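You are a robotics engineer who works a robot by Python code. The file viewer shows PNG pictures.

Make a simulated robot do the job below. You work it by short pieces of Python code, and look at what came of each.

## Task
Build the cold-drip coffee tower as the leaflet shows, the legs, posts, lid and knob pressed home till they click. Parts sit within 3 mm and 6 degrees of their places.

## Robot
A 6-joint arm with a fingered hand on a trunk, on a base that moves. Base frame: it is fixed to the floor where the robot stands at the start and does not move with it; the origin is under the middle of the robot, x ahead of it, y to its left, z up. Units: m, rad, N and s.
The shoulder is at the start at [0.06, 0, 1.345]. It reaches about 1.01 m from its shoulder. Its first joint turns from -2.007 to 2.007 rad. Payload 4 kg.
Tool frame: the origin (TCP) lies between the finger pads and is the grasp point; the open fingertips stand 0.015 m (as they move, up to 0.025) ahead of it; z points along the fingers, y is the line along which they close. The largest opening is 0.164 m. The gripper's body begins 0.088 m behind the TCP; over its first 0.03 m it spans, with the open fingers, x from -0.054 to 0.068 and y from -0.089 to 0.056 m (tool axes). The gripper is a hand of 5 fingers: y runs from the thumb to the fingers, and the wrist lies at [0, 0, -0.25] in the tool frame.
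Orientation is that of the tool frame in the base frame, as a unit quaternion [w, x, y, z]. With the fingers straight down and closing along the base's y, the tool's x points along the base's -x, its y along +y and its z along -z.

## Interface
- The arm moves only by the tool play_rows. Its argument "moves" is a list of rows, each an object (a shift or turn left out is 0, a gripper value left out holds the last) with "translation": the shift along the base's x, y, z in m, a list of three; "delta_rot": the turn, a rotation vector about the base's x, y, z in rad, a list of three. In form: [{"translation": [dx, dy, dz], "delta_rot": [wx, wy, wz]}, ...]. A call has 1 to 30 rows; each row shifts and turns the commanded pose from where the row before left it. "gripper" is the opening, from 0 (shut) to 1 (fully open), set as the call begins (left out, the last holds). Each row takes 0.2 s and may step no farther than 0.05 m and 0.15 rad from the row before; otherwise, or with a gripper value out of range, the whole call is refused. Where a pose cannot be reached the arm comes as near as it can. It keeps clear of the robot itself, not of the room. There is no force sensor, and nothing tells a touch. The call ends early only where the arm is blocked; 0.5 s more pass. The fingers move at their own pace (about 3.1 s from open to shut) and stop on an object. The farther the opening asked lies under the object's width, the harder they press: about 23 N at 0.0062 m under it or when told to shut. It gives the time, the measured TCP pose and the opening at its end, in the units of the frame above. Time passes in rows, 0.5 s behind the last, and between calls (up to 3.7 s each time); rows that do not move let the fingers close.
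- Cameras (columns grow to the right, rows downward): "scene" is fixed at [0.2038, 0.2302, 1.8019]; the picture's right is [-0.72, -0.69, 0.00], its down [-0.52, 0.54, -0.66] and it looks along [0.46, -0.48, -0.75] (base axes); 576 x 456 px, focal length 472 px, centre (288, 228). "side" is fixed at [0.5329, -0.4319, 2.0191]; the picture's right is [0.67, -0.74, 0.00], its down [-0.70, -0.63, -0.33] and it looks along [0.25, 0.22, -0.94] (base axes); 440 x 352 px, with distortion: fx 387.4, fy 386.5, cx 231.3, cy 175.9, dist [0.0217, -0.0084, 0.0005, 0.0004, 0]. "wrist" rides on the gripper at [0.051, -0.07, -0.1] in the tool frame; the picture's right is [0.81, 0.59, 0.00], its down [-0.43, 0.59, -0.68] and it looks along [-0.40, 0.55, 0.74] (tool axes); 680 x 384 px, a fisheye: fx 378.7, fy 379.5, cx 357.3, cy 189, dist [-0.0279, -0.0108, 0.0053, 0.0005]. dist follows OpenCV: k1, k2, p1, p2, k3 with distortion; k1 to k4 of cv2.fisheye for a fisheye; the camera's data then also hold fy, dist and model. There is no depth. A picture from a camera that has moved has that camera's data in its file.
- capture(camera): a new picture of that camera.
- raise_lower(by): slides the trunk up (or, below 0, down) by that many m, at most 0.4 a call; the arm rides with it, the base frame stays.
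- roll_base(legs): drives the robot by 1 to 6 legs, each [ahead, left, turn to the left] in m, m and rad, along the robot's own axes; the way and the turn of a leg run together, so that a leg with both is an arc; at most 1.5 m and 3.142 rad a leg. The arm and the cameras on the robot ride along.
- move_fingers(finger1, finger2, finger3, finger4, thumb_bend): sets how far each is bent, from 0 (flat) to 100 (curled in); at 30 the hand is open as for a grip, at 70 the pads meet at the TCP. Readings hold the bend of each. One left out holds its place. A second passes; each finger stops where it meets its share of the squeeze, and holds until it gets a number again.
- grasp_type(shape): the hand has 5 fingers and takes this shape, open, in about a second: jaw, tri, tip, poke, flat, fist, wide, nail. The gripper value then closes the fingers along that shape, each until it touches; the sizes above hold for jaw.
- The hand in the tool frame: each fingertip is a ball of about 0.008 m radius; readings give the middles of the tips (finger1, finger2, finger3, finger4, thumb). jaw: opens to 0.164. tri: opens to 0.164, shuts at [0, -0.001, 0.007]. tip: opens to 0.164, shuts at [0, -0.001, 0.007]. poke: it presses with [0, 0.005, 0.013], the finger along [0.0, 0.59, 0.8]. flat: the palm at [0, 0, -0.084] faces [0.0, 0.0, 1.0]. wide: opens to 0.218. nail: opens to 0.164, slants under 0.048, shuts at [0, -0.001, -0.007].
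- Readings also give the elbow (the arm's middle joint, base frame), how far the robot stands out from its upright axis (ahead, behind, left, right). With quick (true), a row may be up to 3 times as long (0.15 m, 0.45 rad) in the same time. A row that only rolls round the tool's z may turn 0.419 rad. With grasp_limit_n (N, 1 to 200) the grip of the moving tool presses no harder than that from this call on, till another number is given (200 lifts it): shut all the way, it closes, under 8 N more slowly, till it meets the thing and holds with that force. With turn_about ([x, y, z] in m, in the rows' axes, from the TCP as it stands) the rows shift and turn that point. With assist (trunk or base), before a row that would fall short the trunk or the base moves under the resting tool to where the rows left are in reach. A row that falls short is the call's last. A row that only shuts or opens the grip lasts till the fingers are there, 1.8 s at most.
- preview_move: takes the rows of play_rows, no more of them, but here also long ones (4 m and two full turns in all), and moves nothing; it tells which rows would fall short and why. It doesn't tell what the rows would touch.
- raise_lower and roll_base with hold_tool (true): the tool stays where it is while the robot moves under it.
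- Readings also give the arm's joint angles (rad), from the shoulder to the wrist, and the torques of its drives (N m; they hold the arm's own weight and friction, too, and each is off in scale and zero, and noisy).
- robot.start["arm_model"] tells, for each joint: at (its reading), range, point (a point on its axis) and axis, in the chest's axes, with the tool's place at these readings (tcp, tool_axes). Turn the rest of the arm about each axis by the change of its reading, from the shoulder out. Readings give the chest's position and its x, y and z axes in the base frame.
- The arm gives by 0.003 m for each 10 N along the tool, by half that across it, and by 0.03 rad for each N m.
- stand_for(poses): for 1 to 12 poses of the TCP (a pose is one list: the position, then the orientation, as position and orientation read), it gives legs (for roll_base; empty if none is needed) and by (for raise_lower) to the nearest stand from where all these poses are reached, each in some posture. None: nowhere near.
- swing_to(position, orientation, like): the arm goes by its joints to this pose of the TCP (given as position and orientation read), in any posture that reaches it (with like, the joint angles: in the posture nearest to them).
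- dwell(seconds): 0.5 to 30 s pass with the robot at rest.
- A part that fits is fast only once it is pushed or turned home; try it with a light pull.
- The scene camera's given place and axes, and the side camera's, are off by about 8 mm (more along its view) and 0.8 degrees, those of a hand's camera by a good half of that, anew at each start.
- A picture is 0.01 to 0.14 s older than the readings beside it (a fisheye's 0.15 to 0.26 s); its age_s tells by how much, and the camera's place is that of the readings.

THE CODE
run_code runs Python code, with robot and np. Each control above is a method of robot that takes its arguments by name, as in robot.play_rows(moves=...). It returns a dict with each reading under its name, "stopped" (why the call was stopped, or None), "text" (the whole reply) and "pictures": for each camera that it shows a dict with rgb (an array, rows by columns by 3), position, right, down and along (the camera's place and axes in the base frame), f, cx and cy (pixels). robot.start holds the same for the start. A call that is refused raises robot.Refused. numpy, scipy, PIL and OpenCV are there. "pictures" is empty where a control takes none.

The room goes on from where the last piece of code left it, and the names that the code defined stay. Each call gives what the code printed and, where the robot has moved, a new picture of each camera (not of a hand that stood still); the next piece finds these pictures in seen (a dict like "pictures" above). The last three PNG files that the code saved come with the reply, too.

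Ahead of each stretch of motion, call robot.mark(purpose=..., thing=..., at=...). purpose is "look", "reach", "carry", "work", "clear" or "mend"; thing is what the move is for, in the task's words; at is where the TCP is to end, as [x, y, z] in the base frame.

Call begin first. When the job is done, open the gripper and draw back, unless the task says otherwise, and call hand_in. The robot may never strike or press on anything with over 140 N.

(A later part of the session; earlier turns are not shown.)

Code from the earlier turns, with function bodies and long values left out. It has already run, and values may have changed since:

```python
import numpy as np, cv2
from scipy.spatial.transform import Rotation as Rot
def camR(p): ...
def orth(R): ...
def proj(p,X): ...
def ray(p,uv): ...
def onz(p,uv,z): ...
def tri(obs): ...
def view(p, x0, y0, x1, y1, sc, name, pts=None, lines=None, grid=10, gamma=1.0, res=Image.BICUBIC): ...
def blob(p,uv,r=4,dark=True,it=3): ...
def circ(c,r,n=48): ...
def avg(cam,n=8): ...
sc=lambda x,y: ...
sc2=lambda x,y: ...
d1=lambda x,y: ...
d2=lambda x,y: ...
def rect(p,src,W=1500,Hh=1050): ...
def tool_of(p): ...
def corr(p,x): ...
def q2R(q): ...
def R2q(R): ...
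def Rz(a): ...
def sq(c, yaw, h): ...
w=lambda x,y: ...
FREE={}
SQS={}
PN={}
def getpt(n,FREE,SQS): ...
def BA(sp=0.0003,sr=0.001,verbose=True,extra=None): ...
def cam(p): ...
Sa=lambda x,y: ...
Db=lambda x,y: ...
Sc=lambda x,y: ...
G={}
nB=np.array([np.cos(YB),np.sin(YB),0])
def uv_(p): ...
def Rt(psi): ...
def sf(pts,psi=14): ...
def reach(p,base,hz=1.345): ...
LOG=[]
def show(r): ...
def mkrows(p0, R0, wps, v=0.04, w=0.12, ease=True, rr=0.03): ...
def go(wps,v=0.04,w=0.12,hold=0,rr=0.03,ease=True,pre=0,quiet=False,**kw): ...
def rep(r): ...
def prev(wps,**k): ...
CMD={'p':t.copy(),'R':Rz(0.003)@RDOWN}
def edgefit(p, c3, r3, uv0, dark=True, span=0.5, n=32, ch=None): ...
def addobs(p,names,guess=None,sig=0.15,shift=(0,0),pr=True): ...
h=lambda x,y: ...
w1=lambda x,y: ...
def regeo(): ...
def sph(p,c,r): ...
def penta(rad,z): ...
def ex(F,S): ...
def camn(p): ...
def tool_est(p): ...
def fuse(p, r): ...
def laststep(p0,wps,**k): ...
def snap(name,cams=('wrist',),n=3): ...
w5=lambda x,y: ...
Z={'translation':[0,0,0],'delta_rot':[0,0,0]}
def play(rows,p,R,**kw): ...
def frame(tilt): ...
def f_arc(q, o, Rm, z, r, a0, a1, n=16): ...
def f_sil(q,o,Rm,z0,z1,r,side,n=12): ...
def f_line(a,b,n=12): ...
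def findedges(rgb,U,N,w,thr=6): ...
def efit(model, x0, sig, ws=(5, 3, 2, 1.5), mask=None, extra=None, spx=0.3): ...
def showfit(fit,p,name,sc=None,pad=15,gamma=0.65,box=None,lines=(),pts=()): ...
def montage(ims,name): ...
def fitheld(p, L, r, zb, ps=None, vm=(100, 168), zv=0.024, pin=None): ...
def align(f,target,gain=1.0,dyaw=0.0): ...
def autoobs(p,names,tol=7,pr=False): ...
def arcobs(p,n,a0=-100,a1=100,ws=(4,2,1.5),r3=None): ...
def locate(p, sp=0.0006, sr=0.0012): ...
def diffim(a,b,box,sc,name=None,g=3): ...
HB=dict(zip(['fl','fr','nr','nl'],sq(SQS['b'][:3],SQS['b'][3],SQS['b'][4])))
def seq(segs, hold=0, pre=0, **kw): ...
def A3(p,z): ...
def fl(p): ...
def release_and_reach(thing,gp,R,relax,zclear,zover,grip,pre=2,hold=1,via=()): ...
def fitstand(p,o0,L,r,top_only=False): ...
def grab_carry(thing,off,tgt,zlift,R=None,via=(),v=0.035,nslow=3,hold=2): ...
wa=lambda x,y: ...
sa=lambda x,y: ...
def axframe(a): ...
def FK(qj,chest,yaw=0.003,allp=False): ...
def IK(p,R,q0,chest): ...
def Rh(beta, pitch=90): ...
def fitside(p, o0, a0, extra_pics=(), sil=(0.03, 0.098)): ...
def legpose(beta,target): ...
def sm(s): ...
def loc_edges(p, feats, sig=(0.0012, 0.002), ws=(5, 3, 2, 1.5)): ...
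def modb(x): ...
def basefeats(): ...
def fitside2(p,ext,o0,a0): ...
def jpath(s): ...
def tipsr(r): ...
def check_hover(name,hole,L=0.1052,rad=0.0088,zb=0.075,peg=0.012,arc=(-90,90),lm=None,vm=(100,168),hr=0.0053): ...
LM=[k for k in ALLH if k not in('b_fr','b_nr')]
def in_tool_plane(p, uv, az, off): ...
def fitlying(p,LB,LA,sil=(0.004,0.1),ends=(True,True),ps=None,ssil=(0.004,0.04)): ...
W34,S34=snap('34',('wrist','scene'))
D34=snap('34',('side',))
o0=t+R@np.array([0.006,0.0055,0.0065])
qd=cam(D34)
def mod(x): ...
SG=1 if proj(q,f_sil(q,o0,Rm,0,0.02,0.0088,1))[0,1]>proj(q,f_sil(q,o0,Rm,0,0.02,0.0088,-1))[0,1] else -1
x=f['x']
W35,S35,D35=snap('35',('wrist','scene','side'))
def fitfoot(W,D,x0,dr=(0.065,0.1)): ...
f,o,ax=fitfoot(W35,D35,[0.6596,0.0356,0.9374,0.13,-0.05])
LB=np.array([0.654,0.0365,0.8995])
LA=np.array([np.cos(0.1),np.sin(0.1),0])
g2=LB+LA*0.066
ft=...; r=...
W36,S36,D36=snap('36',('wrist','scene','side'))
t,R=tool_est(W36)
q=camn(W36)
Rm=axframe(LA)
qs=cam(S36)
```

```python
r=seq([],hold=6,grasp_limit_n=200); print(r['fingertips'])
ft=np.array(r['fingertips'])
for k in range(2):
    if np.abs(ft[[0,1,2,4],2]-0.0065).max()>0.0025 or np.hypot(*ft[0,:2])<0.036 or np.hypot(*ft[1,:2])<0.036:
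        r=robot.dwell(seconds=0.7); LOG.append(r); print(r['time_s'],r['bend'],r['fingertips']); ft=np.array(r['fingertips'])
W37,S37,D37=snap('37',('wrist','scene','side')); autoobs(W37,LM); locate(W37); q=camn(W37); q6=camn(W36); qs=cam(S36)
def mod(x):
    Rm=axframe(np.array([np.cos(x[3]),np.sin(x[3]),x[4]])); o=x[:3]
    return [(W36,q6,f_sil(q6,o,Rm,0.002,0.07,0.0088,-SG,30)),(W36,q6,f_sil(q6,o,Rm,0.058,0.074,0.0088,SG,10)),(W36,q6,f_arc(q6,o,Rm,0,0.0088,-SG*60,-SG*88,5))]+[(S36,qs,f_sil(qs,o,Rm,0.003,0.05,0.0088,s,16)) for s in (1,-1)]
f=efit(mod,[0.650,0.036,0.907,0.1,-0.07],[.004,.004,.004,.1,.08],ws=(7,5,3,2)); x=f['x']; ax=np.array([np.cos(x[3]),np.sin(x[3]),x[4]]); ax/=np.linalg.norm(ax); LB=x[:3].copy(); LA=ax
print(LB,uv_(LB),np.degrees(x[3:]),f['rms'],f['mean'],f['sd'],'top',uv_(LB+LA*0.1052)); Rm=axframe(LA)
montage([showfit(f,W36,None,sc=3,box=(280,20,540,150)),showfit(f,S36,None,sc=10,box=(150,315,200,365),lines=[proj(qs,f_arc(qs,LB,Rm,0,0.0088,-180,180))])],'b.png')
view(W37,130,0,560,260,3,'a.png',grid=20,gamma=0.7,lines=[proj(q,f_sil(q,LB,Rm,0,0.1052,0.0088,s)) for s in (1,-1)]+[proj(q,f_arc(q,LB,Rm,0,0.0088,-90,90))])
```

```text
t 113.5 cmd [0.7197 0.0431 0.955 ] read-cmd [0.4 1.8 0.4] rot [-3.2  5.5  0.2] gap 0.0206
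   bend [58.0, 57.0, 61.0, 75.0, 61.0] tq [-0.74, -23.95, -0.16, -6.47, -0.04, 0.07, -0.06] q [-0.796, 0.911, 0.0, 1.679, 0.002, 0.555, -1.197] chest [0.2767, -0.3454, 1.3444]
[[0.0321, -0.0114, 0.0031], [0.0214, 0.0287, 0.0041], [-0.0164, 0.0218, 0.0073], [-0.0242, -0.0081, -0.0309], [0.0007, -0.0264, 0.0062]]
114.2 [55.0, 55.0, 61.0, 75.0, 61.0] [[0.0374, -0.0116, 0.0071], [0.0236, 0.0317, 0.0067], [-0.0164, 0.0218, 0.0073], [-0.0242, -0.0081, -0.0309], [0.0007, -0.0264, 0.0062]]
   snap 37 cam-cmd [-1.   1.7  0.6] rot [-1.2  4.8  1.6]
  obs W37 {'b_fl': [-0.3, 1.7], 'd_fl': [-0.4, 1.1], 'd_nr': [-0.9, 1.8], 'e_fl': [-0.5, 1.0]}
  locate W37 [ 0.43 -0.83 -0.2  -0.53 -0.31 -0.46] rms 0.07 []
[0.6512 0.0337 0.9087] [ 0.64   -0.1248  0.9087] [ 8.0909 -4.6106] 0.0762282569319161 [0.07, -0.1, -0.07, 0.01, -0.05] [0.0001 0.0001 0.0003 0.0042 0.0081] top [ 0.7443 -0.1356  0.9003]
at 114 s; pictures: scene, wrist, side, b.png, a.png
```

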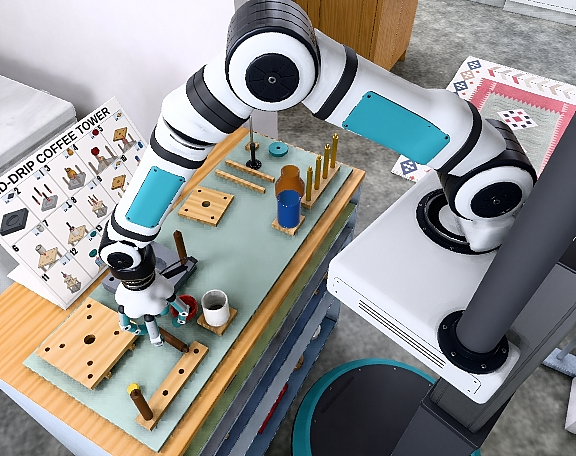

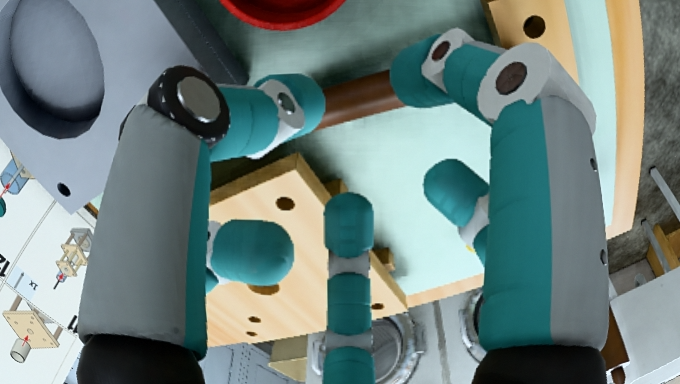

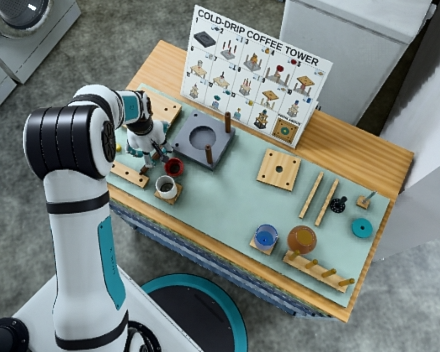

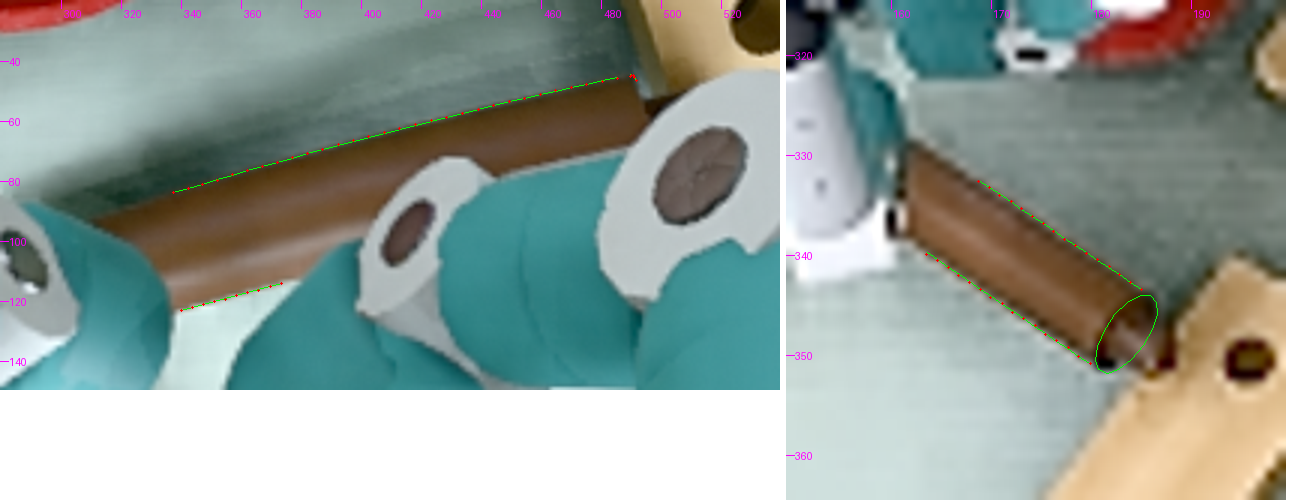

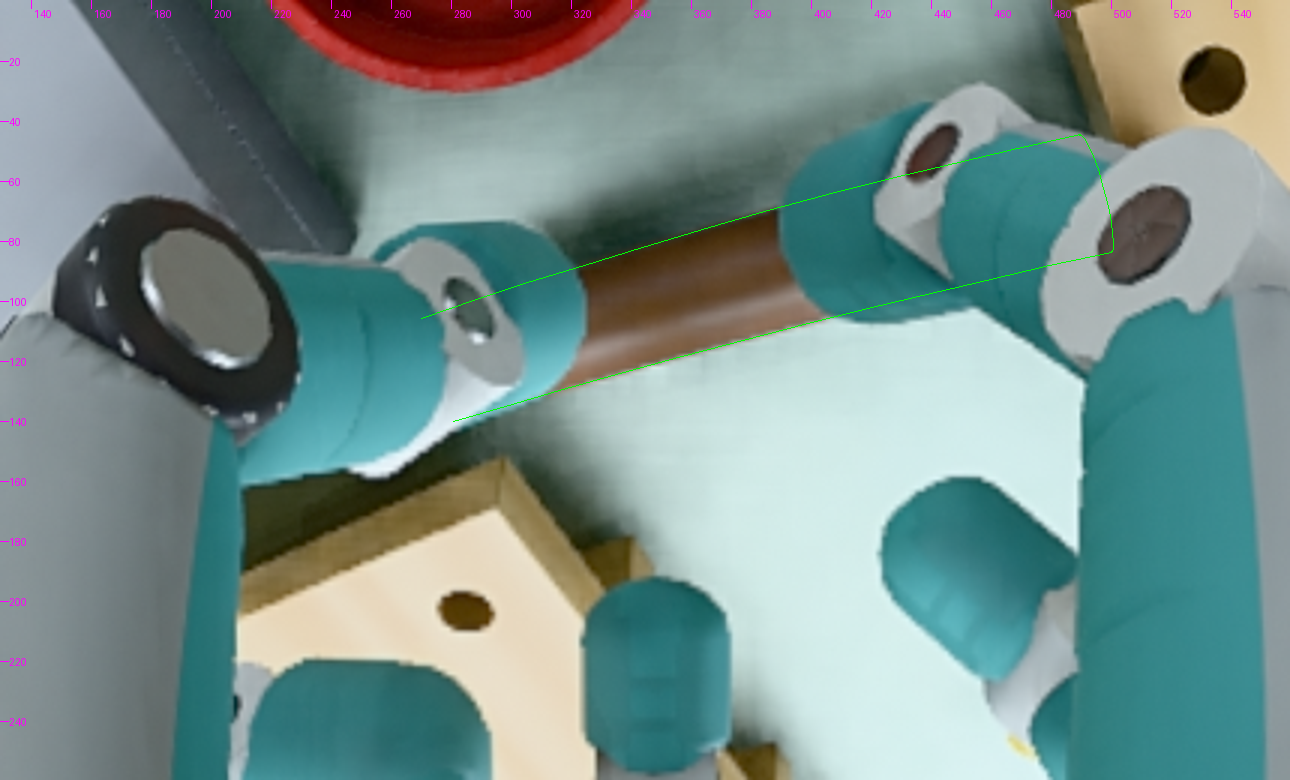

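```python
r=robot.move_fingers(finger3=62.3,thumb_bend=62.3); print(r['time_s'],r['bend'],r['fingertips'])
yawL=np.degrees(np.arctan2(LA[1],LA[0])); side=np.array([-LA[1],LA[0],0]); side/=np.linalg.norm(side)
Rg=Rot.from_rotvec(side*np.radians(6)).as_matrix()@Rt(yawL+18); print(Rg[:,2],Rg.T@LA)
c=LB+LA*0.073; pg=c-Rg@np.array([0,0,0.0063])
pc=pg-np.array([-0.0008,0.0009,0.0002])+side*0.0005
r=seq([([(pc+[0,0,0.03],Rg),(pc,None)],dict(v=0.008,rr=0.005))],hold=2); print(r['fingertips'])
W38,S38=snap('38',('wrist','scene')); autoobs(W38,LM); locate(W38); t,R=tool_est(W38); print('tool-cmd',(t-CMD['p'])*1000,'leg in tool',R.T@(c-t)*1000,R.T@LA)
q=camn(W38); view(W38,130,0,580,300,3,'a.png',grid=20,gamma=0.7,lines=[proj(q,f_sil(q,LB,Rm,0,0.1052,0.0088,s)) for s in (1,-1)])
```

```text
115.0 [55.0, 55.0, 62.0, 75.0, 62.0] [[0.0374, -0.0116, 0.0071], [0.0236, 0.0317, 0.0067], [-0.015, 0.0199, 0.0071], [-0.0242, -0.0081, -0.0309], [0.0001, -0.0241, 0.0055]]
[-0.1035 -0.0147 -0.9945] [-0.9508 -0.3089 -0.0244]
t 117.0 cmd [0.7247 0.0437 0.9089] read-cmd [-0.8  0.5 -0.6] rot [-4.1  2.9 -4.6] gap 0.0238
   bend [55.0, 55.0, 62.0, 75.0, 62.0] tq [-0.76, -24.82, -0.19, -6.63, 0.0, 0.23, -0.05] q [-0.761, 1.061, 0.0, 1.529, 0.099, 0.641, -1.342] chest [0.2768, -0.3454, 1.3444]
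[[0.0374, -0.0116, 0.0071], [0.0236, 0.0317, 0.0067], [-0.0136, 0.0191, 0.0079], [-0.0242, -0.0081, -0.0309], [0.0001, -0.0241, 0.0055]]
   snap 38 cam-cmd [-0.7  0.3  1.1] rot [-4.1 -0.1 -4. ]
  obs W38 {'b_fl': [1.2, 1.2], 'd_nl': [0.9, 0.4], 'e_nr': [1.4, 0.7]}
  locate W38 [-0.47 -0.43 -0.31 -0.1   0.38 -0.71] rms 0.04 []
tool-cmd [-0.3254 -0.2039  0.1084] leg in tool [0.0886 0.7432 6.2401] [-0.9524 -0.3038 -0.0264]
at 117 s; pictures: scene, wrist, side, a.png
```

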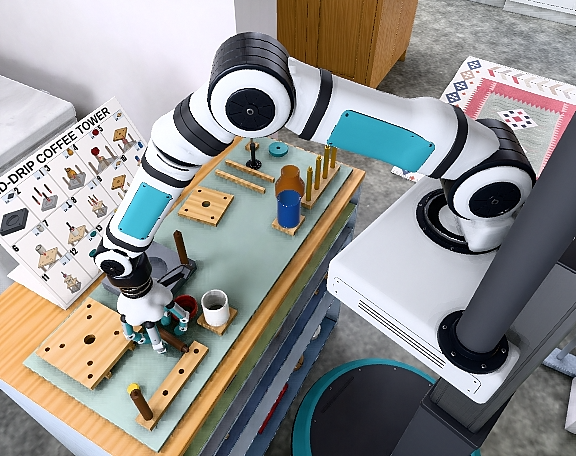

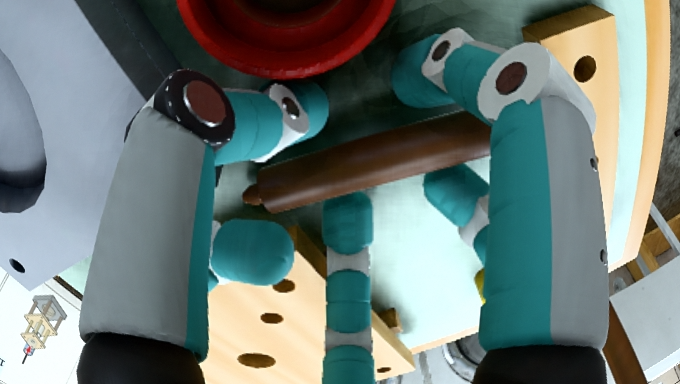

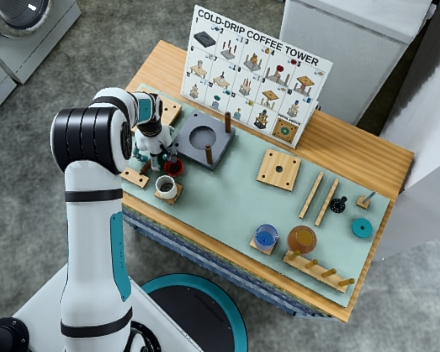

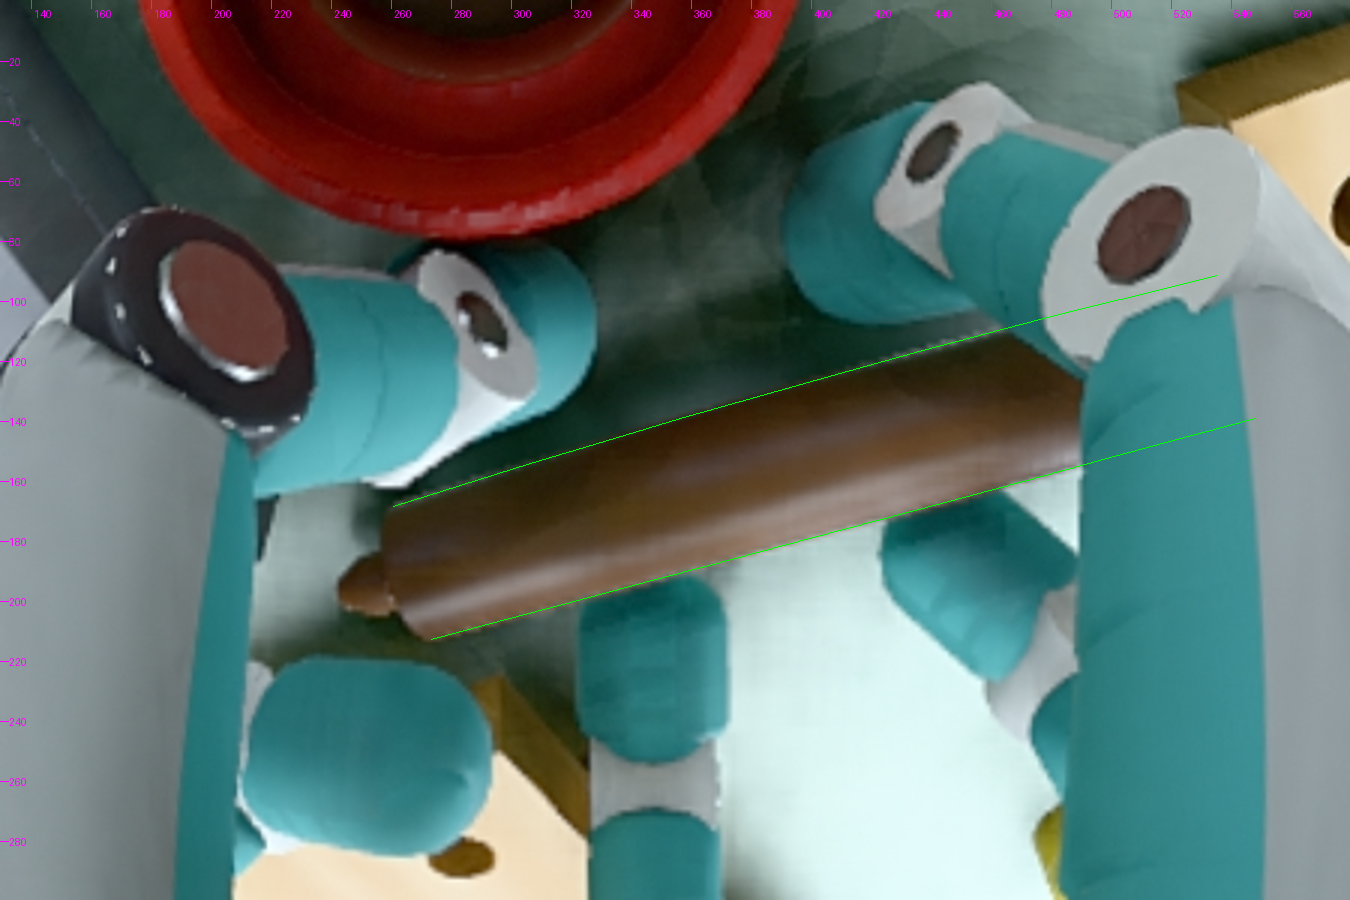

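```python
r=robot.play_rows(moves=[Z],grasp_limit_n=14)
r=robot.move_fingers(finger1=63,finger2=63,finger3=67.5,thumb_bend=67.5); print(r['time_s'],r['bend'],r['fingertips'])
r=robot.dwell(seconds=1.0); LOG.append(r); rep(r); print(r['fingertips'])
W39=snap('39')
view(W39,130,0,620,300,2.8,'a.png',grid=20,gamma=0.7,lines=[proj(q,f_sil(q,LB,Rm,0,0.1052,0.0088,s)) for s in (1,-1)])
```

```text
118.6 [62.0, 60.0, 64.0, 75.0, 67.0] [[0.0237, -0.0078, 0.0069], [0.0159, 0.0223, 0.0087], [-0.0097, 0.0143, 0.0079], [-0.0242, -0.0081, -0.0309], [-0.0005, -0.0126, 0.0065]]
t 119.6 cmd [0.7247 0.0437 0.9089] read-cmd [0.4 0.4 0.9] rot [-3.1 -1.  -4.6] gap 0.0098
   bend [61.0, 62.0, 65.0, 75.0, 67.0] tq [-0.82, -23.23, -0.36, -4.95, -0.04, 0.36, -0.03] q [-0.761, 1.058, 0.0, 1.529, 0.101, 0.641, -1.344] chest [0.2767, -0.3456, 1.3445]
[[0.0241, -0.0077, 0.0071], [0.0141, 0.0198, 0.0079], [-0.0088, 0.0132, 0.0085], [-0.0242, -0.0081, -0.0309], [0.0005, -0.0137, 0.0069]]
   snap 39 cam-cmd [-1.   0.3  2.1] rot [-2.2 -1.4 -4.4]
at 120 s; pictures: scene, wrist, side, a.png
```

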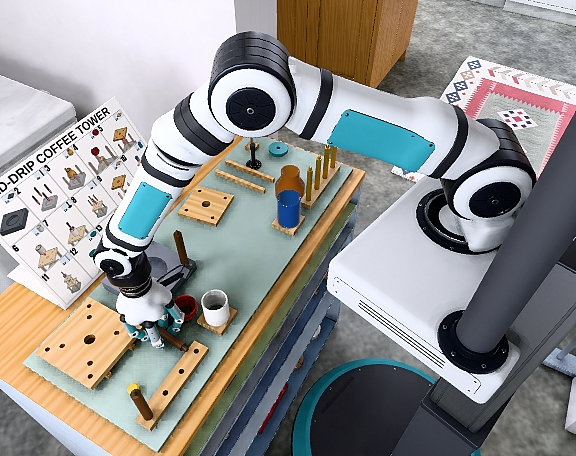

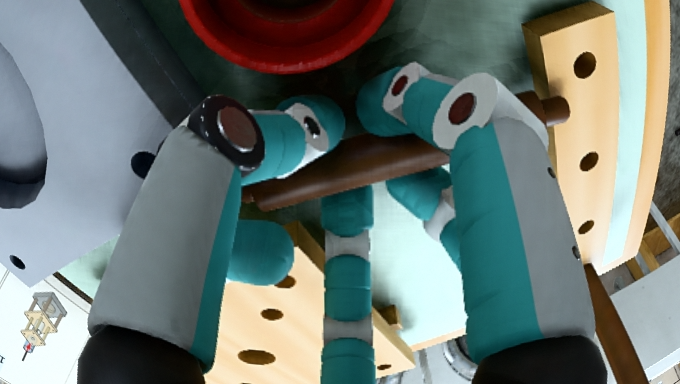

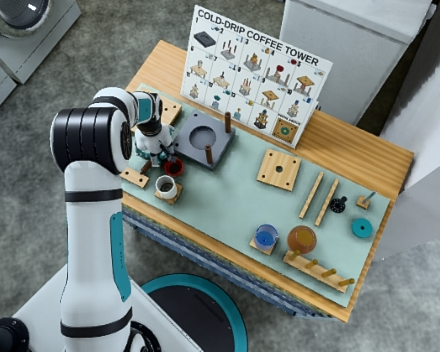

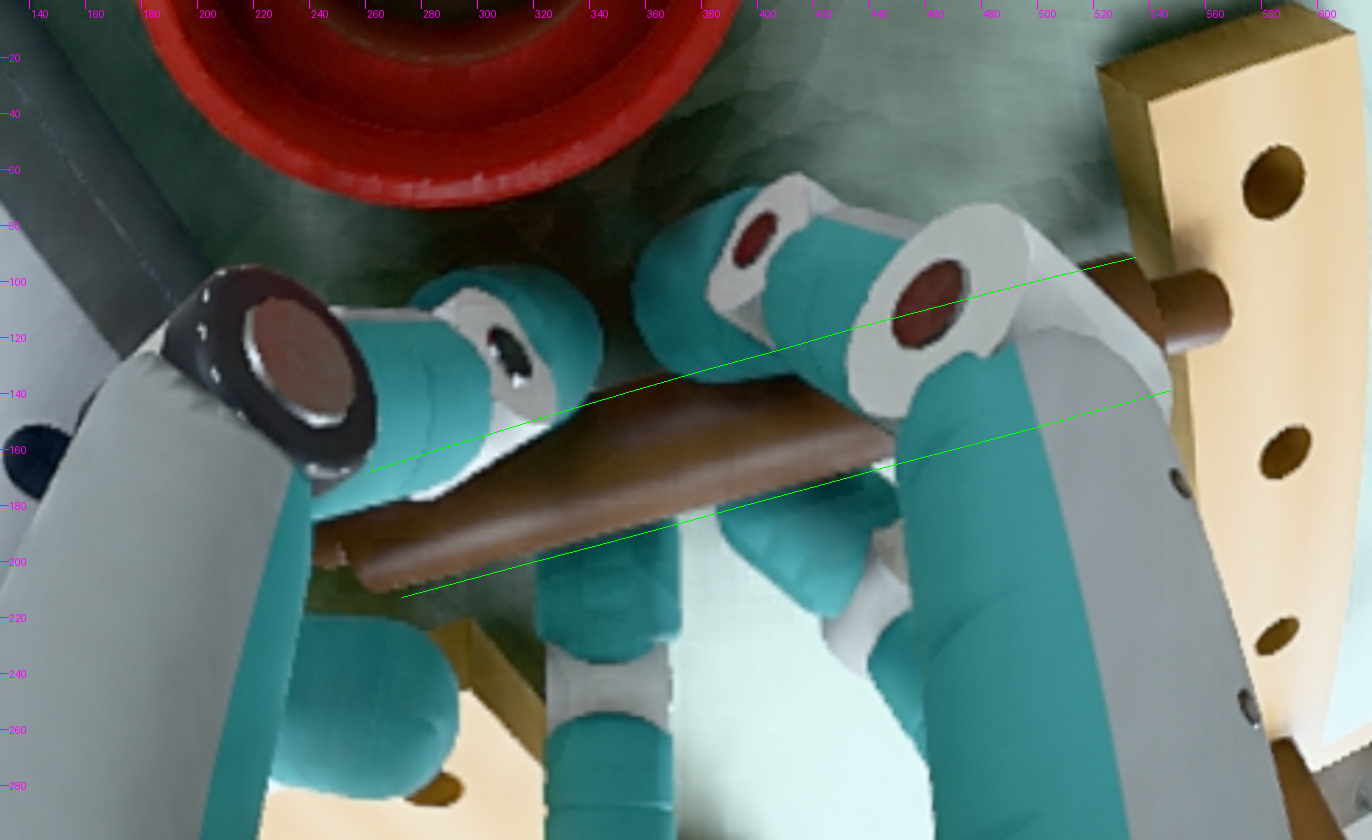

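```python
r=seq([([(CMD['p']+[0,0,0.032],None)],dict(v=0.008))],hold=2); print(r['fingertips'])
W40,S40=snap('40',('wrist','scene')); autoobs(W40,LM); locate(W40)
def fitside4(p,ext,o0,a0,hole=None,ssil=(0.002,0.03),dsil=(0.002,0.1)):
    q=camn(p); t,R=tool_est(p); R0=axframe(np.array(a0,float))
    def pose(x): return t+R@x[:3], R@R0@frame(x[3:5])
    o_,Rm_=pose(np.array(list(o0)+[0,0])); sg=1 if proj(q,f_sil(q,o_,Rm_,0,0.02,0.0088,1))[0,1]>proj(q,f_sil(q,o_,Rm_,0,0.02,0.0088,-1))[0,1] else -1
    def mod(x):
        o,Rm=pose(x); F=[(p,q,f_sil(q,o,Rm,0.037,0.1,0.0088,sg,30)),(p,q,f_sil(q,o,Rm,0.001,0.007,0.0088,-sg,6)),(p,q,f_sil(q,o,Rm,0.064,0.068,0.0088,-sg,3),0.5)]
        F+=[(p,q,f_sil(q,o,Rm,-0.009,-0.003,0.00483,s,7)) for s in (1,-1)]+[(p,q,f_arc(q,o,Rm,0.1052,0.0088,sg*30,sg*85,8)),(p,q,f_arc(q,o,Rm,0,0.0088,-sg*45,-sg*85,6))]
        for ps in ext:
            qs=cam(ps)
            if ps.get('model')=='radial': F+=[(ps,qs,f_sil(qs,o,Rm,dsil[0],dsil[1],0.0088,s,14),0.5) for s in (1,-1)]
            else: F+=[(ps,qs,f_sil(qs,o,Rm,ssil[0],ssil[1],0.0088,s,10),0.6) for s in (1,-1)]
        return F
    f=efit(mod,list(o0)+[0,0],[.003,.003,.002,.05,.04],ws=(6,4,3,2,1.5)); o,Rm=pose(f['x']); f['o']=o; f['ax']=Rm[:,2]; f['Rm']=Rm; f['t']=t; f['R']=R
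    f['ot']=f['x'][:3]; f['at']=R.T@f['ax']; print('in tool',f['ot']*1000,f['at'],'sd',f['sd']*1000,'rms %.2f'%f['rms'],f['mean'])
    if hole is not None: print(' shoulder - hole',(o-hole)*1000,'tilt',np.degrees(f['ax'][:2]),'tool-cmd',(t-CMD['p'])*1000)
    return f
f=fitside4(W40,[S40],[0.067,0.0217,0.0085],[-0.951,-0.309,-0.02]); qs=cam(S40)
montage([showfit(f,W40,None,sc=3,box=(230,60,590,230)),showfit(f,S40,None,sc=7,pad=14)],'a.png')
```

```text
t 121.5 cmd [0.7247 0.0437 0.9409] read-cmd [-0.1  2.8  0.1] rot [-6.   2.5 -4.5] gap 0.0098
   bend [62.0, 62.0, 65.0, 75.0, 65.0] tq [-0.98, -24.51, -0.33, -7.07, 0.0, 0.2, -0.09] q [-0.764, 0.99, 0.0, 1.564, 0.094, 0.675, -1.333] chest [0.2769, -0.3454, 1.3444]
[[0.0242, -0.0057, 0.0066], [0.0132, 0.0214, 0.0079], [-0.0094, 0.0122, 0.0089], [-0.0242, -0.0081, -0.0309], [0.0006, -0.0141, 0.0036]]
   snap 40 cam-cmd [-0.7  0.5  0.4] rot [-3.9 -0.1 -5.1]
  obs W40 {'b_fl': [-0.3, 0.9], 'd_fl': [-0.2, 0.4], 'e_fl': [-0.0, 0.6]}
  locate W40 [ 0.09 -0.43  0.14  0.17 -0.24 -0.4 ] rms 0.08 []
in tool [64.7966 20.3519  7.0888] [-0.9569 -0.2903  0.0024] sd [0.0797 0.2363 0.2974 5.1021 4.3629] rms 0.25 [0.06, None, -1.42, 0.11, -0.24, -0.12, 0.01, 0.04, 0.08]
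at 122 s; pictures: scene, wrist, side, a.png
```

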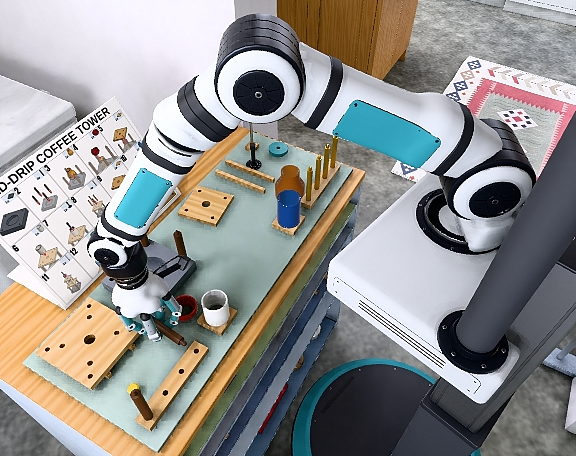

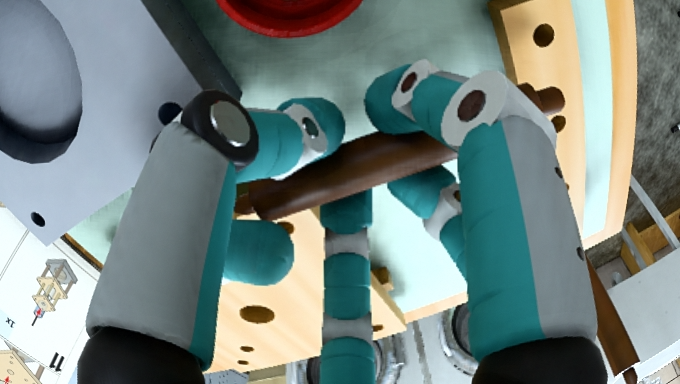

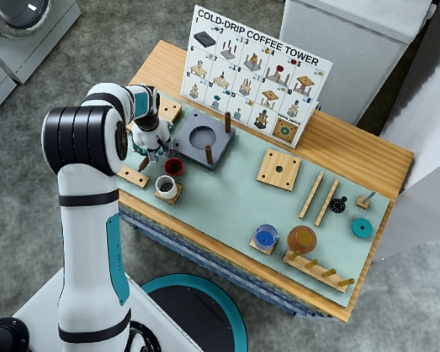

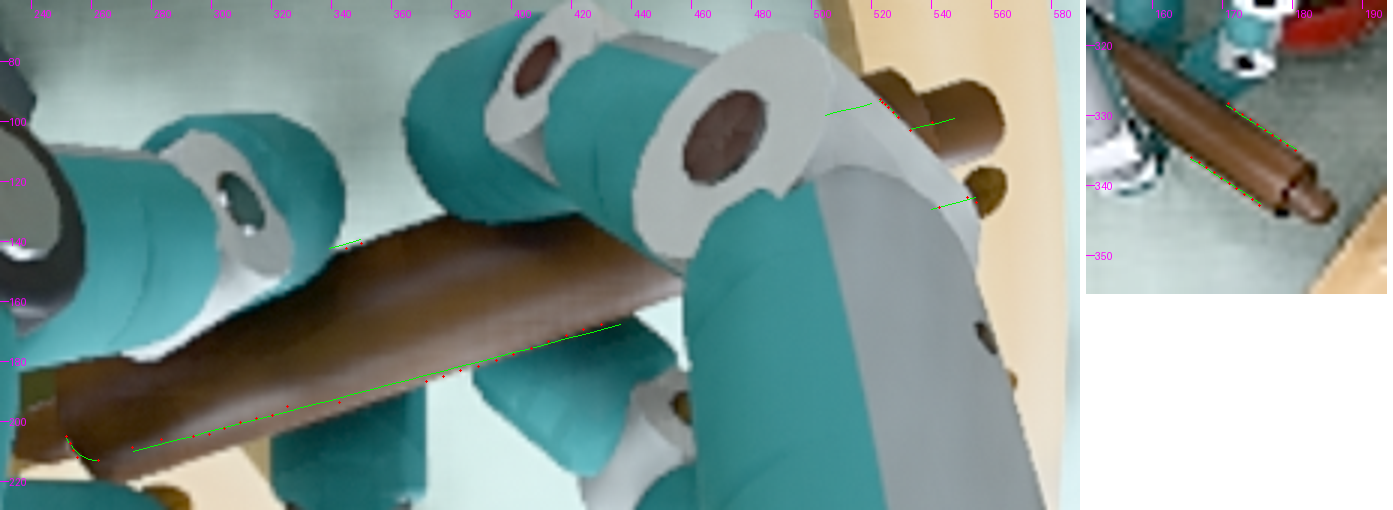

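```python
f=fitside4(W40,[S40],[0.067,0.0217,0.012],[-0.951,-0.305,-0.1])
r=robot.dwell(seconds=1.0); LOG.append(r); print(r['fingertips'])
W41,S41=snap('41',('wrist','scene')); autoobs(W41,LM); locate(W41)
f2_=fitside4(W41,[S41],f['ot'],f['at'])
montage([showfit(f,W40,None,sc=3,box=(230,60,590,230)),showfit(f,S40,None,sc=7,pad=14)],'a.png')
montage([showfit(f2_,W41,None,sc=3,box=(230,60,590,230)),showfit(f2_,S41,None,sc=7,pad=14)],'b.png')
```

```text
in tool [68.4488 20.1196 11.6507] [-0.9506 -0.2898 -0.1116] sd [0.0717 0.2448 0.3111 6.6827 5.2077] rms 0.27 [-0.14, 0.31, 0.75, 0.09, -0.09, -0.76, 0.02, -0.3, -0.27]
[[0.0227, -0.0064, 0.0062], [0.0117, 0.0213, 0.0078], [-0.0108, 0.0132, 0.0105], [-0.0242, -0.0081, -0.0309], [-0.0001, -0.0132, 0.0047]]
   snap 41 cam-cmd [-0.7  0.5  0.3] rot [-4.  -0.1 -5.1]
  obs W41 {'b_fl': [-0.4, 1.0], 'd_fl': [-0.2, 0.6], 'e_fl': [-0.1, 0.7]}
  locate W41 [ 0.11 -0.46  0.21  0.05 -0.22 -0.46] rms 0.04 []
in tool [66.9542 22.7894 10.2406] [-0.9492 -0.2987 -0.0985] sd [0.0702 0.2347 0.3064 6.5821 5.0599] rms 0.18 [-0.06, 0.94, 0.89, 0.13, -0.79, -0.77, -0.07, -0.11, 0.03]
at 123 s; pictures: scene, wrist, side, a.png, b.png
```

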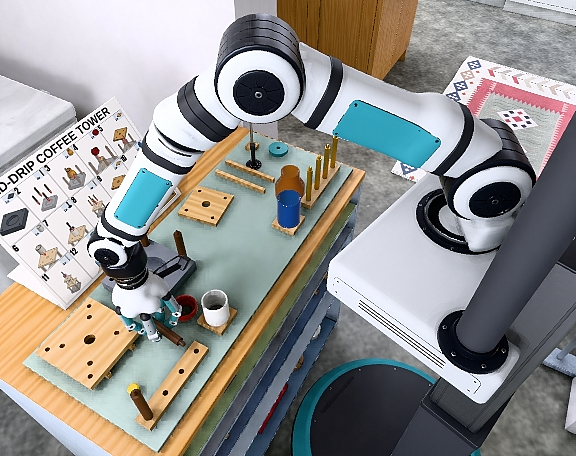

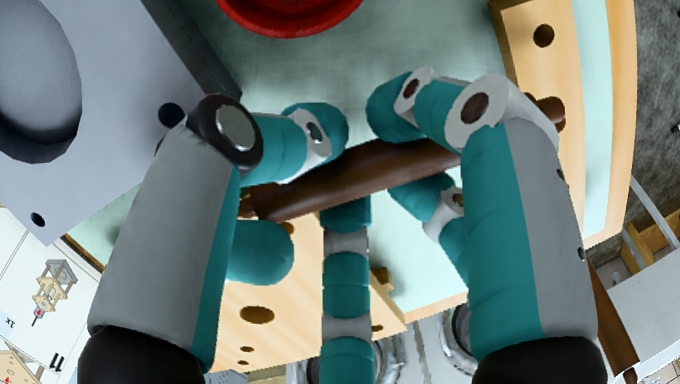

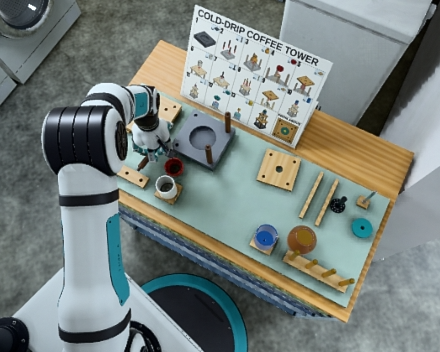

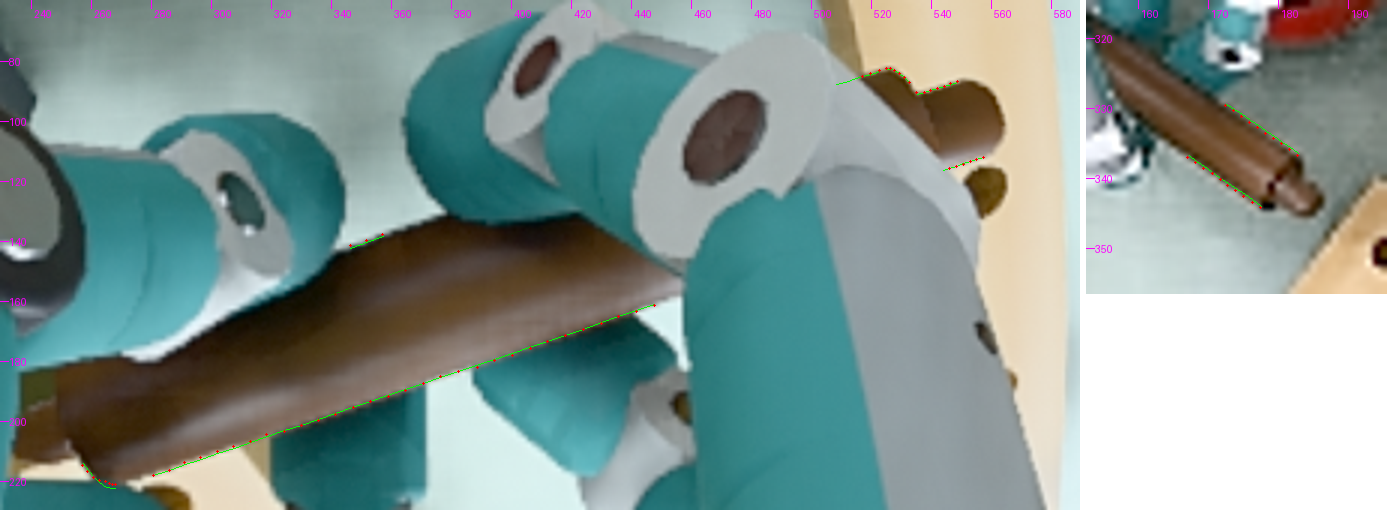

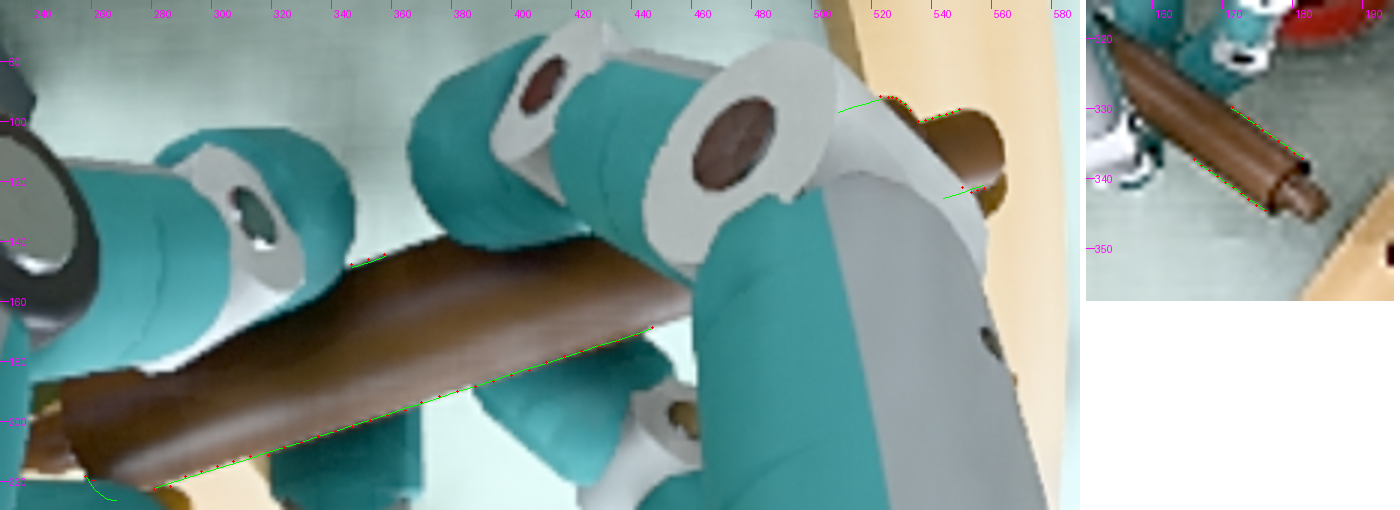

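```python
ims=[]
for k in range(2):
    r=robot.dwell(seconds=1.2); LOG.append(r); print(r['bend'],r['fingertips'])
    W,S=snap('42_%d'%k,('wrist','scene')); PN[id(W)]=PN[id(W41)]
    f2_=fitside4(W,[S],f2_['ot'],f2_['at']); ims.append(showfit(f2_,W,None,sc=1.9,box=(230,60,590,250)))
montage(ims,'a.png')
```

```text
[63.0, 62.0, 64.0, 75.0, 66.0] [[0.0227, -0.0064, 0.0062], [0.0117, 0.0213, 0.0078], [-0.0108, 0.0132, 0.0105], [-0.0242, -0.0081, -0.0309], [-0.0001, -0.0132, 0.0047]]
   snap 42_0 cam-cmd [-0.7  0.5  0.3] rot [-4.  -0.1 -5.2]
in tool [66.9715 22.8275 10.3409] [-0.9487 -0.2996 -0.1012] sd [0.0693 0.2344 0.3065 6.5983 5.1038] rms 0.19 [-0.06, 1.23, 0.92, 0.09, -0.83, -0.87, -0.06, -0.09, 0.03]
[63.0, 62.0, 64.0, 75.0, 66.0] [[0.0227, -0.0064, 0.0062], [0.0117, 0.0213, 0.0078], [-0.0108, 0.0132, 0.0105], [-0.0242, -0.0081, -0.0309], [-0.0001, -0.0132, 0.0047]]
   snap 42_1 cam-cmd [-0.7  0.5  0.3] rot [-4.  -0.1 -5.1]
in tool [66.9651 22.8352 10.3717] [-0.9482 -0.3006 -0.103 ] sd [0.07   0.2292 0.2934 6.5402 5.1315] rms 0.15 [-0.07, 1.18, 0.87, 0.07, -0.34, -0.11, -0.06, -0.07, 0.05]
at 125 s; pictures: scene, wrist, side, a.png
```

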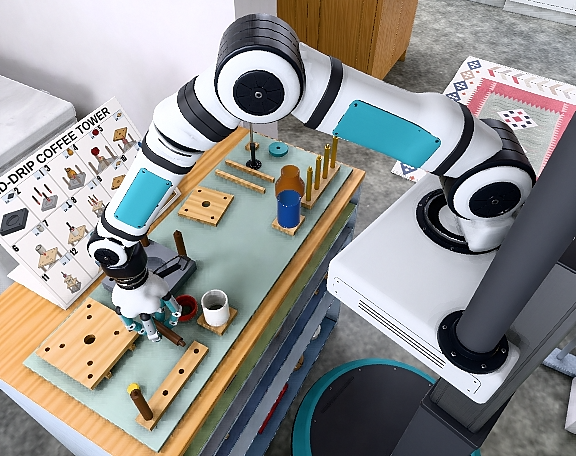

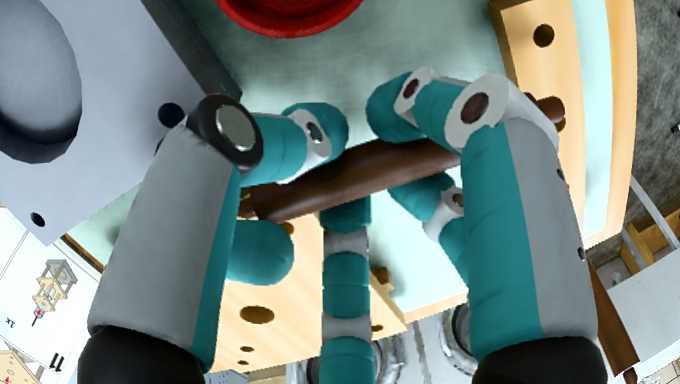

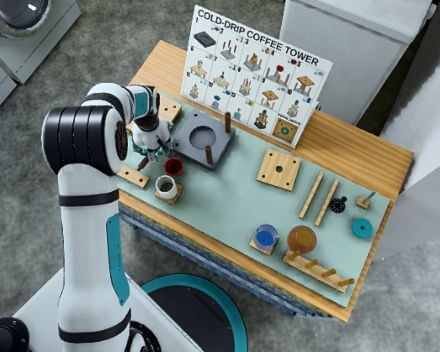

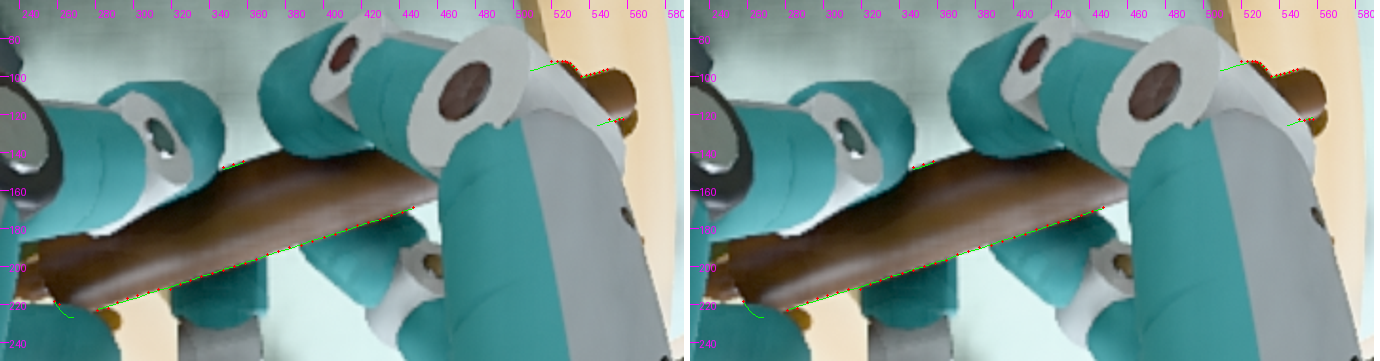

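```python
ot=f2_['ot'].copy(); at=f2_['at'].copy()
AZ=np.radians([-18,54,126,198,-90])
def finger_pts(rt):
    # centre line (r,z) of a finger whose tip stands at radius rt
    rj=np.interp(rt,[0.008,0.014,0.0305,0.0675,0.09,0.117],[0.025,0.0306,0.047,0.075,0.088,0.103]); zj=np.interp(rt,[0.014,0.0305,0.0675,0.09,0.117],[-0.007,-0.008,-0.0127,-0.015,-0.028])
    rk=np.interp(rt,[0.008,0.014,0.0305,0.0675,0.09,0.117],[0.041,0.046,0.061,0.077,0.076,0.082]); zk=np.interp(rt,[0.014,0.0305,0.0675,0.09,0.117],[-0.036,-0.038,-0.0455,-0.0455,-0.05])
    return np.array([[rt,np.interp(rt,[0.09,0.117],[0.0065,-0.012])],[rj,zj],[rk,zk],[0.045,-0.088]])
CLAW=np.array([[0.027,-0.031],[0.05,-0.028],[0.073,-0.046],[0.045,-0.088]])
def hand_spheres(rts):
    S=[]
    for a,rt in zip(AZ,rts):
        P_=CLAW if rt is None else finger_pts(rt)
        for i in range(3):
            for s in np.linspace(0,1,5): r_,z_=P_[i]*(1-s)+P_[i+1]*s; S.append([r_*np.cos(a),r_*np.sin(a),z_,[0.0093,0.010,0.0115][i]])
    for a in np.linspace(0,2*np.pi,10,endpoint=False): S.append([0.036*np.cos(a),0.036*np.sin(a),-0.106,0.021])
    for z_ in (-0.14,-0.17,-0.2,-0.23): S.append([0,0,z_,0.036])
    S.append([0,0,-0.25,0.052]); S.append([0.0565,-0.0775,-0.109,0.018]); S.append([0.04,-0.055,-0.112,0.008])
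    return np.array(S)
def d_cyl(P_,c,r,z0,z1):
    a=np.hypot(P_[:,0]-c[0],P_[:,1]-c[1])-r; b=np.maximum(z0-P_[:,2],P_[:,2]-z1); return np.where((a>0)|(b>0),np.hypot(np.maximum(a,0),np.maximum(b,0)),np.maximum(a,b))
def d_box(P_,c,yaw,hx,hy,z0,z1):
    Q=(P_-np.array([c[0],c[1],0]))@Rz(yaw); D_=np.stack([np.abs(Q[:,0])-hx,np.abs(Q[:,1])-hy,np.maximum(z0-Q[:,2],Q[:,2]-z1)],1)
    return np.linalg.norm(np.maximum(D_,0),axis=1)+np.minimum(D_.max(1),0)
regeo()
OBST={'mat':lambda P_:P_[:,2]-0.891,
 'base':lambda P_:d_box(P_,SQS['b'],SQS['b'][3],0.075,0.075,0.89,0.9225),
 'deck':lambda P_:d_box(P_,SQS['d'],SQS['d'][3],0.075,0.075,0.89,0.919),
 'leaflet':lambda P_:np.where(P_[:,2]<1.16,(0.935+(P_[:,2]-0.88)*0.573-P_@nB)*0.868,1.0),
 'cup':lambda P_:d_cyl(P_,G['cuptop'],0.028,0.89,0.965),'funnel':lambda P_:d_cyl(P_,G['funtop'],0.029,0.89,0.915),
 'leg_fr':lambda P_:d_cyl(P_,HB['fr'],0.009,0.9,1.039),'leg_nr':lambda P_:d_cyl(P_,HB['nr'],0.009,0.9,1.039),'leg4':lambda P_:d_cyl(P_,FREE['leg4top'],0.009,0.9,1.021)}
def clear(p,R,rts,skip=(),n=4):
    S=hand_spheres(rts); P_=p+S[:,:3]@R.T; d={k:float((fn(P_)-S[:,3]).min()) for k,fn in OBST.items() if k not in skip}
    return [(k,round(v*1000,1)) for k,v in sorted(d.items(),key=lambda kv:kv[1])[:n]]
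def legpose2(beta,target):
    x=np.array([-at[0],-at[1],0]); x/=np.linalg.norm(x); roll=np.arctan2(x[1],x[0])
    R=Rh(beta)@Rz(-roll); v=np.cross(R@at,[0,0,1.]); v=v/np.linalg.norm(v)*np.arcsin(np.linalg.norm(v)); R=Rot.from_rotvec(v).as_matrix()@R; return np.array(target)-R@ot,R
ch=np.array([0.2772,-0.3457,1.345])
for beta in (-15,-8,0,8):
    p,R=legpose2(beta,HB['fl']); print(beta,p,R@at,clear(p,R,[0.039,0.039,0.026,None,0.026]))
    for dz in (0.0,0.08,0.15):
        qq,c=IK(p,R,[-0.9,0.9,0,2.0,0.9,-1.2,-1.6],ch-[0,0,dz]); print('    ',dz,qq,round(c,7))
```

```text
-15 [0.8914 0.0401 0.994 ] [ 0. -0.  1.] [('base', 11.7), ('deck', 15.9), ('leg4', 22.0), ('funnel', 42.2)]
     0.0 [-0.9575  1.374   0.      1.3628  1.2882 -1.3399 -2.2675] 0.0
     0.08 [-0.9574  1.1669  0.      1.5306  1.2972 -1.3291 -2.3064] 0.0
     0.15 [-0.9573  0.9977  0.      1.6349  1.3132 -1.3121 -2.3709] 0.0
-8 [0.8915 0.0397 0.994 ] [0. 0. 1.] [('base', 11.7), ('deck', 16.4), ('leg4', 42.8), ('mat', 43.2)]
     0.0 [-0.9336  1.3364  0.      1.4735  1.1303 -1.3166 -2.178 ] 0.0
     0.08 [-0.9335  1.128   0.      1.6363  1.1414 -1.2974 -2.2209] 0.0
     0.15 [-0.9334  0.9548  0.      1.7391  1.1604 -1.2686 -2.2879] 0.0
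0 [0.8917 0.0393 0.994 ] [ 0. -0.  1.] [('base', 11.7), ('deck', 17.8), ('leg_nr', 29.2), ('mat', 43.2)]
     0.0 [-0.895   1.3041  0.      1.5793  0.9361 -1.3097 -2.0855] 0.0
     0.08 [-0.8949  1.0929  0.      1.7392  0.9477 -1.2795 -2.1287] 0.0
     0.15 [-0.8948  0.9145  0.      1.8415  0.9678 -1.2357 -2.194 ] 0.0
8 [0.8919 0.0389 0.994 ] [ 0. -0.  1.] [('leg_nr', 9.2), ('base', 11.7), ('cup', 18.1), ('deck', 20.3)]
     0.0 [-0.8437  1.2814  0.      1.6637  0.7304 -1.3193 -2.0086] 0.0
     0.08 [-0.8436  1.0669  0.      1.8225  0.7407 -1.278  -2.0474] 0.0
     0.15 [-0.8435  0.8832  0.      1.9254  0.7591 -1.2188 -2.1054] 0.0
at 125 s; pictures: none, as the robot has not moved
```

```python
pE,RE=legpose2(-4,HB['fl']+[0,0,0.10]); pH,_=legpose2(-4,HB['fl']+[0,0,0.032])
qS,_=IK(CMD['p'],CMD['R'],LOG[-1]['joint angles'],ch)
qM,_=IK(CMD['p']+[0,0,0.10],CMD['R'],qS,ch); qE,_=IK(pE,RE,[-0.9,1.1,0,1.6,1.0,-1.3,-2.1],ch); print(qS,qM,qE)
def jpath(s):
    qq=qM+(qE-qM)*s; qq[4]=qM[4]*(1-sm(s*4))+qE[4]*sm((s-0.5)/0.5); qq[1]-=0.12*np.sin(np.pi*s); return qq
ss=np.linspace(0,1,41); poses=[FK(jpath(s),ch) for s in ss]
for (p,R),s in list(zip(poses,ss))[::4]:
    Lp=p+(ot+np.outer(np.linspace(-0.012,0.116,8),at))@R.T
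    print(p,np.round(jpath(s)[4:6],2),clear(p,R,[0.025,0.025,0.016,None,0.014],n=2),'leg',min((round(float(fn(Lp).min()-0.009)*1000),k) for k,fn in OBST.items()))
rowsS,pS,RS=mkrows(CMD['p'],CMD['R'],poses+[(pH,RE)],v=0.025,w=0.1,rr=0.01); print(len(rowsS))
print(robot.preview_move(moves=rowsS[:30])['text'])
```

```text
[-0.7557  0.9894  0.      1.5724  0.0988  0.6676 -1.3478] [-0.7556  0.7787  0.      1.6469  0.0849  0.8032 -1.3293] [-0.9157  1.0583  0.      1.7229  1.0511 -1.277  -2.1902]
[0.7247 0.0437 1.0409] [0.08 0.8 ] [('cup', 93.6), ('leg_nr', 104.5)] leg (94, 'cup')
[0.7596 0.0796 1.0445] [0.06 0.6 ] [('deck', 106.7), ('base', 109.8)] leg (108, 'cup')
[0.7915 0.1157 1.0567] [0.01 0.39] [('deck', 114.4), ('leg_nr', 119.0)] leg (95, 'deck')
[0.8144 0.1534 1.0743] [0.   0.18] [('deck', 128.5), ('leg_nr', 136.2)] leg (97, 'deck')
[0.8306 0.1871 1.0935] [ 0.   -0.03] [('deck', 145.3), ('leaflet', 157.2)] leg (104, 'deck')
[0.8401 0.2151 1.1111] [ 0.   -0.24] [('leaflet', 152.0), ('deck', 158.5)] leg (112, 'deck')
[0.8513 0.2285 1.1244] [ 0.11 -0.44] [('leaflet', 145.8), ('deck', 167.6)] leg (119, 'deck')
[0.8755 0.2094 1.1279] [ 0.37 -0.65] [('leaflet', 130.8), ('deck', 164.6)] leg (120, 'deck')
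[0.8985 0.1551 1.1168] [ 0.68 -0.86] [('leaflet', 118.1), ('leg_nr', 123.0)] leg (103, 'leaflet')
[0.9029 0.0864 1.0996] [ 0.94 -1.07] [('leg_nr', 74.6), ('leaflet', 119.1)] leg (89, 'deck')
[0.8916 0.0395 1.094 ] [ 1.05 -1.28] [('leg_nr', 49.7), ('leg_fr', 81.7)] leg (79, 'base')
32
every row is in reach
fingertips at the last pose, as now bent (base frame): [[0.895, 0.028, 1.041], [0.899, 0.057, 1.043], [0.904, 0.056, 1.067], [0.864, 0.043, 1.091], [0.896, 0.028, 1.065]]
at 125 s; pictures: scene, wrist, side
```

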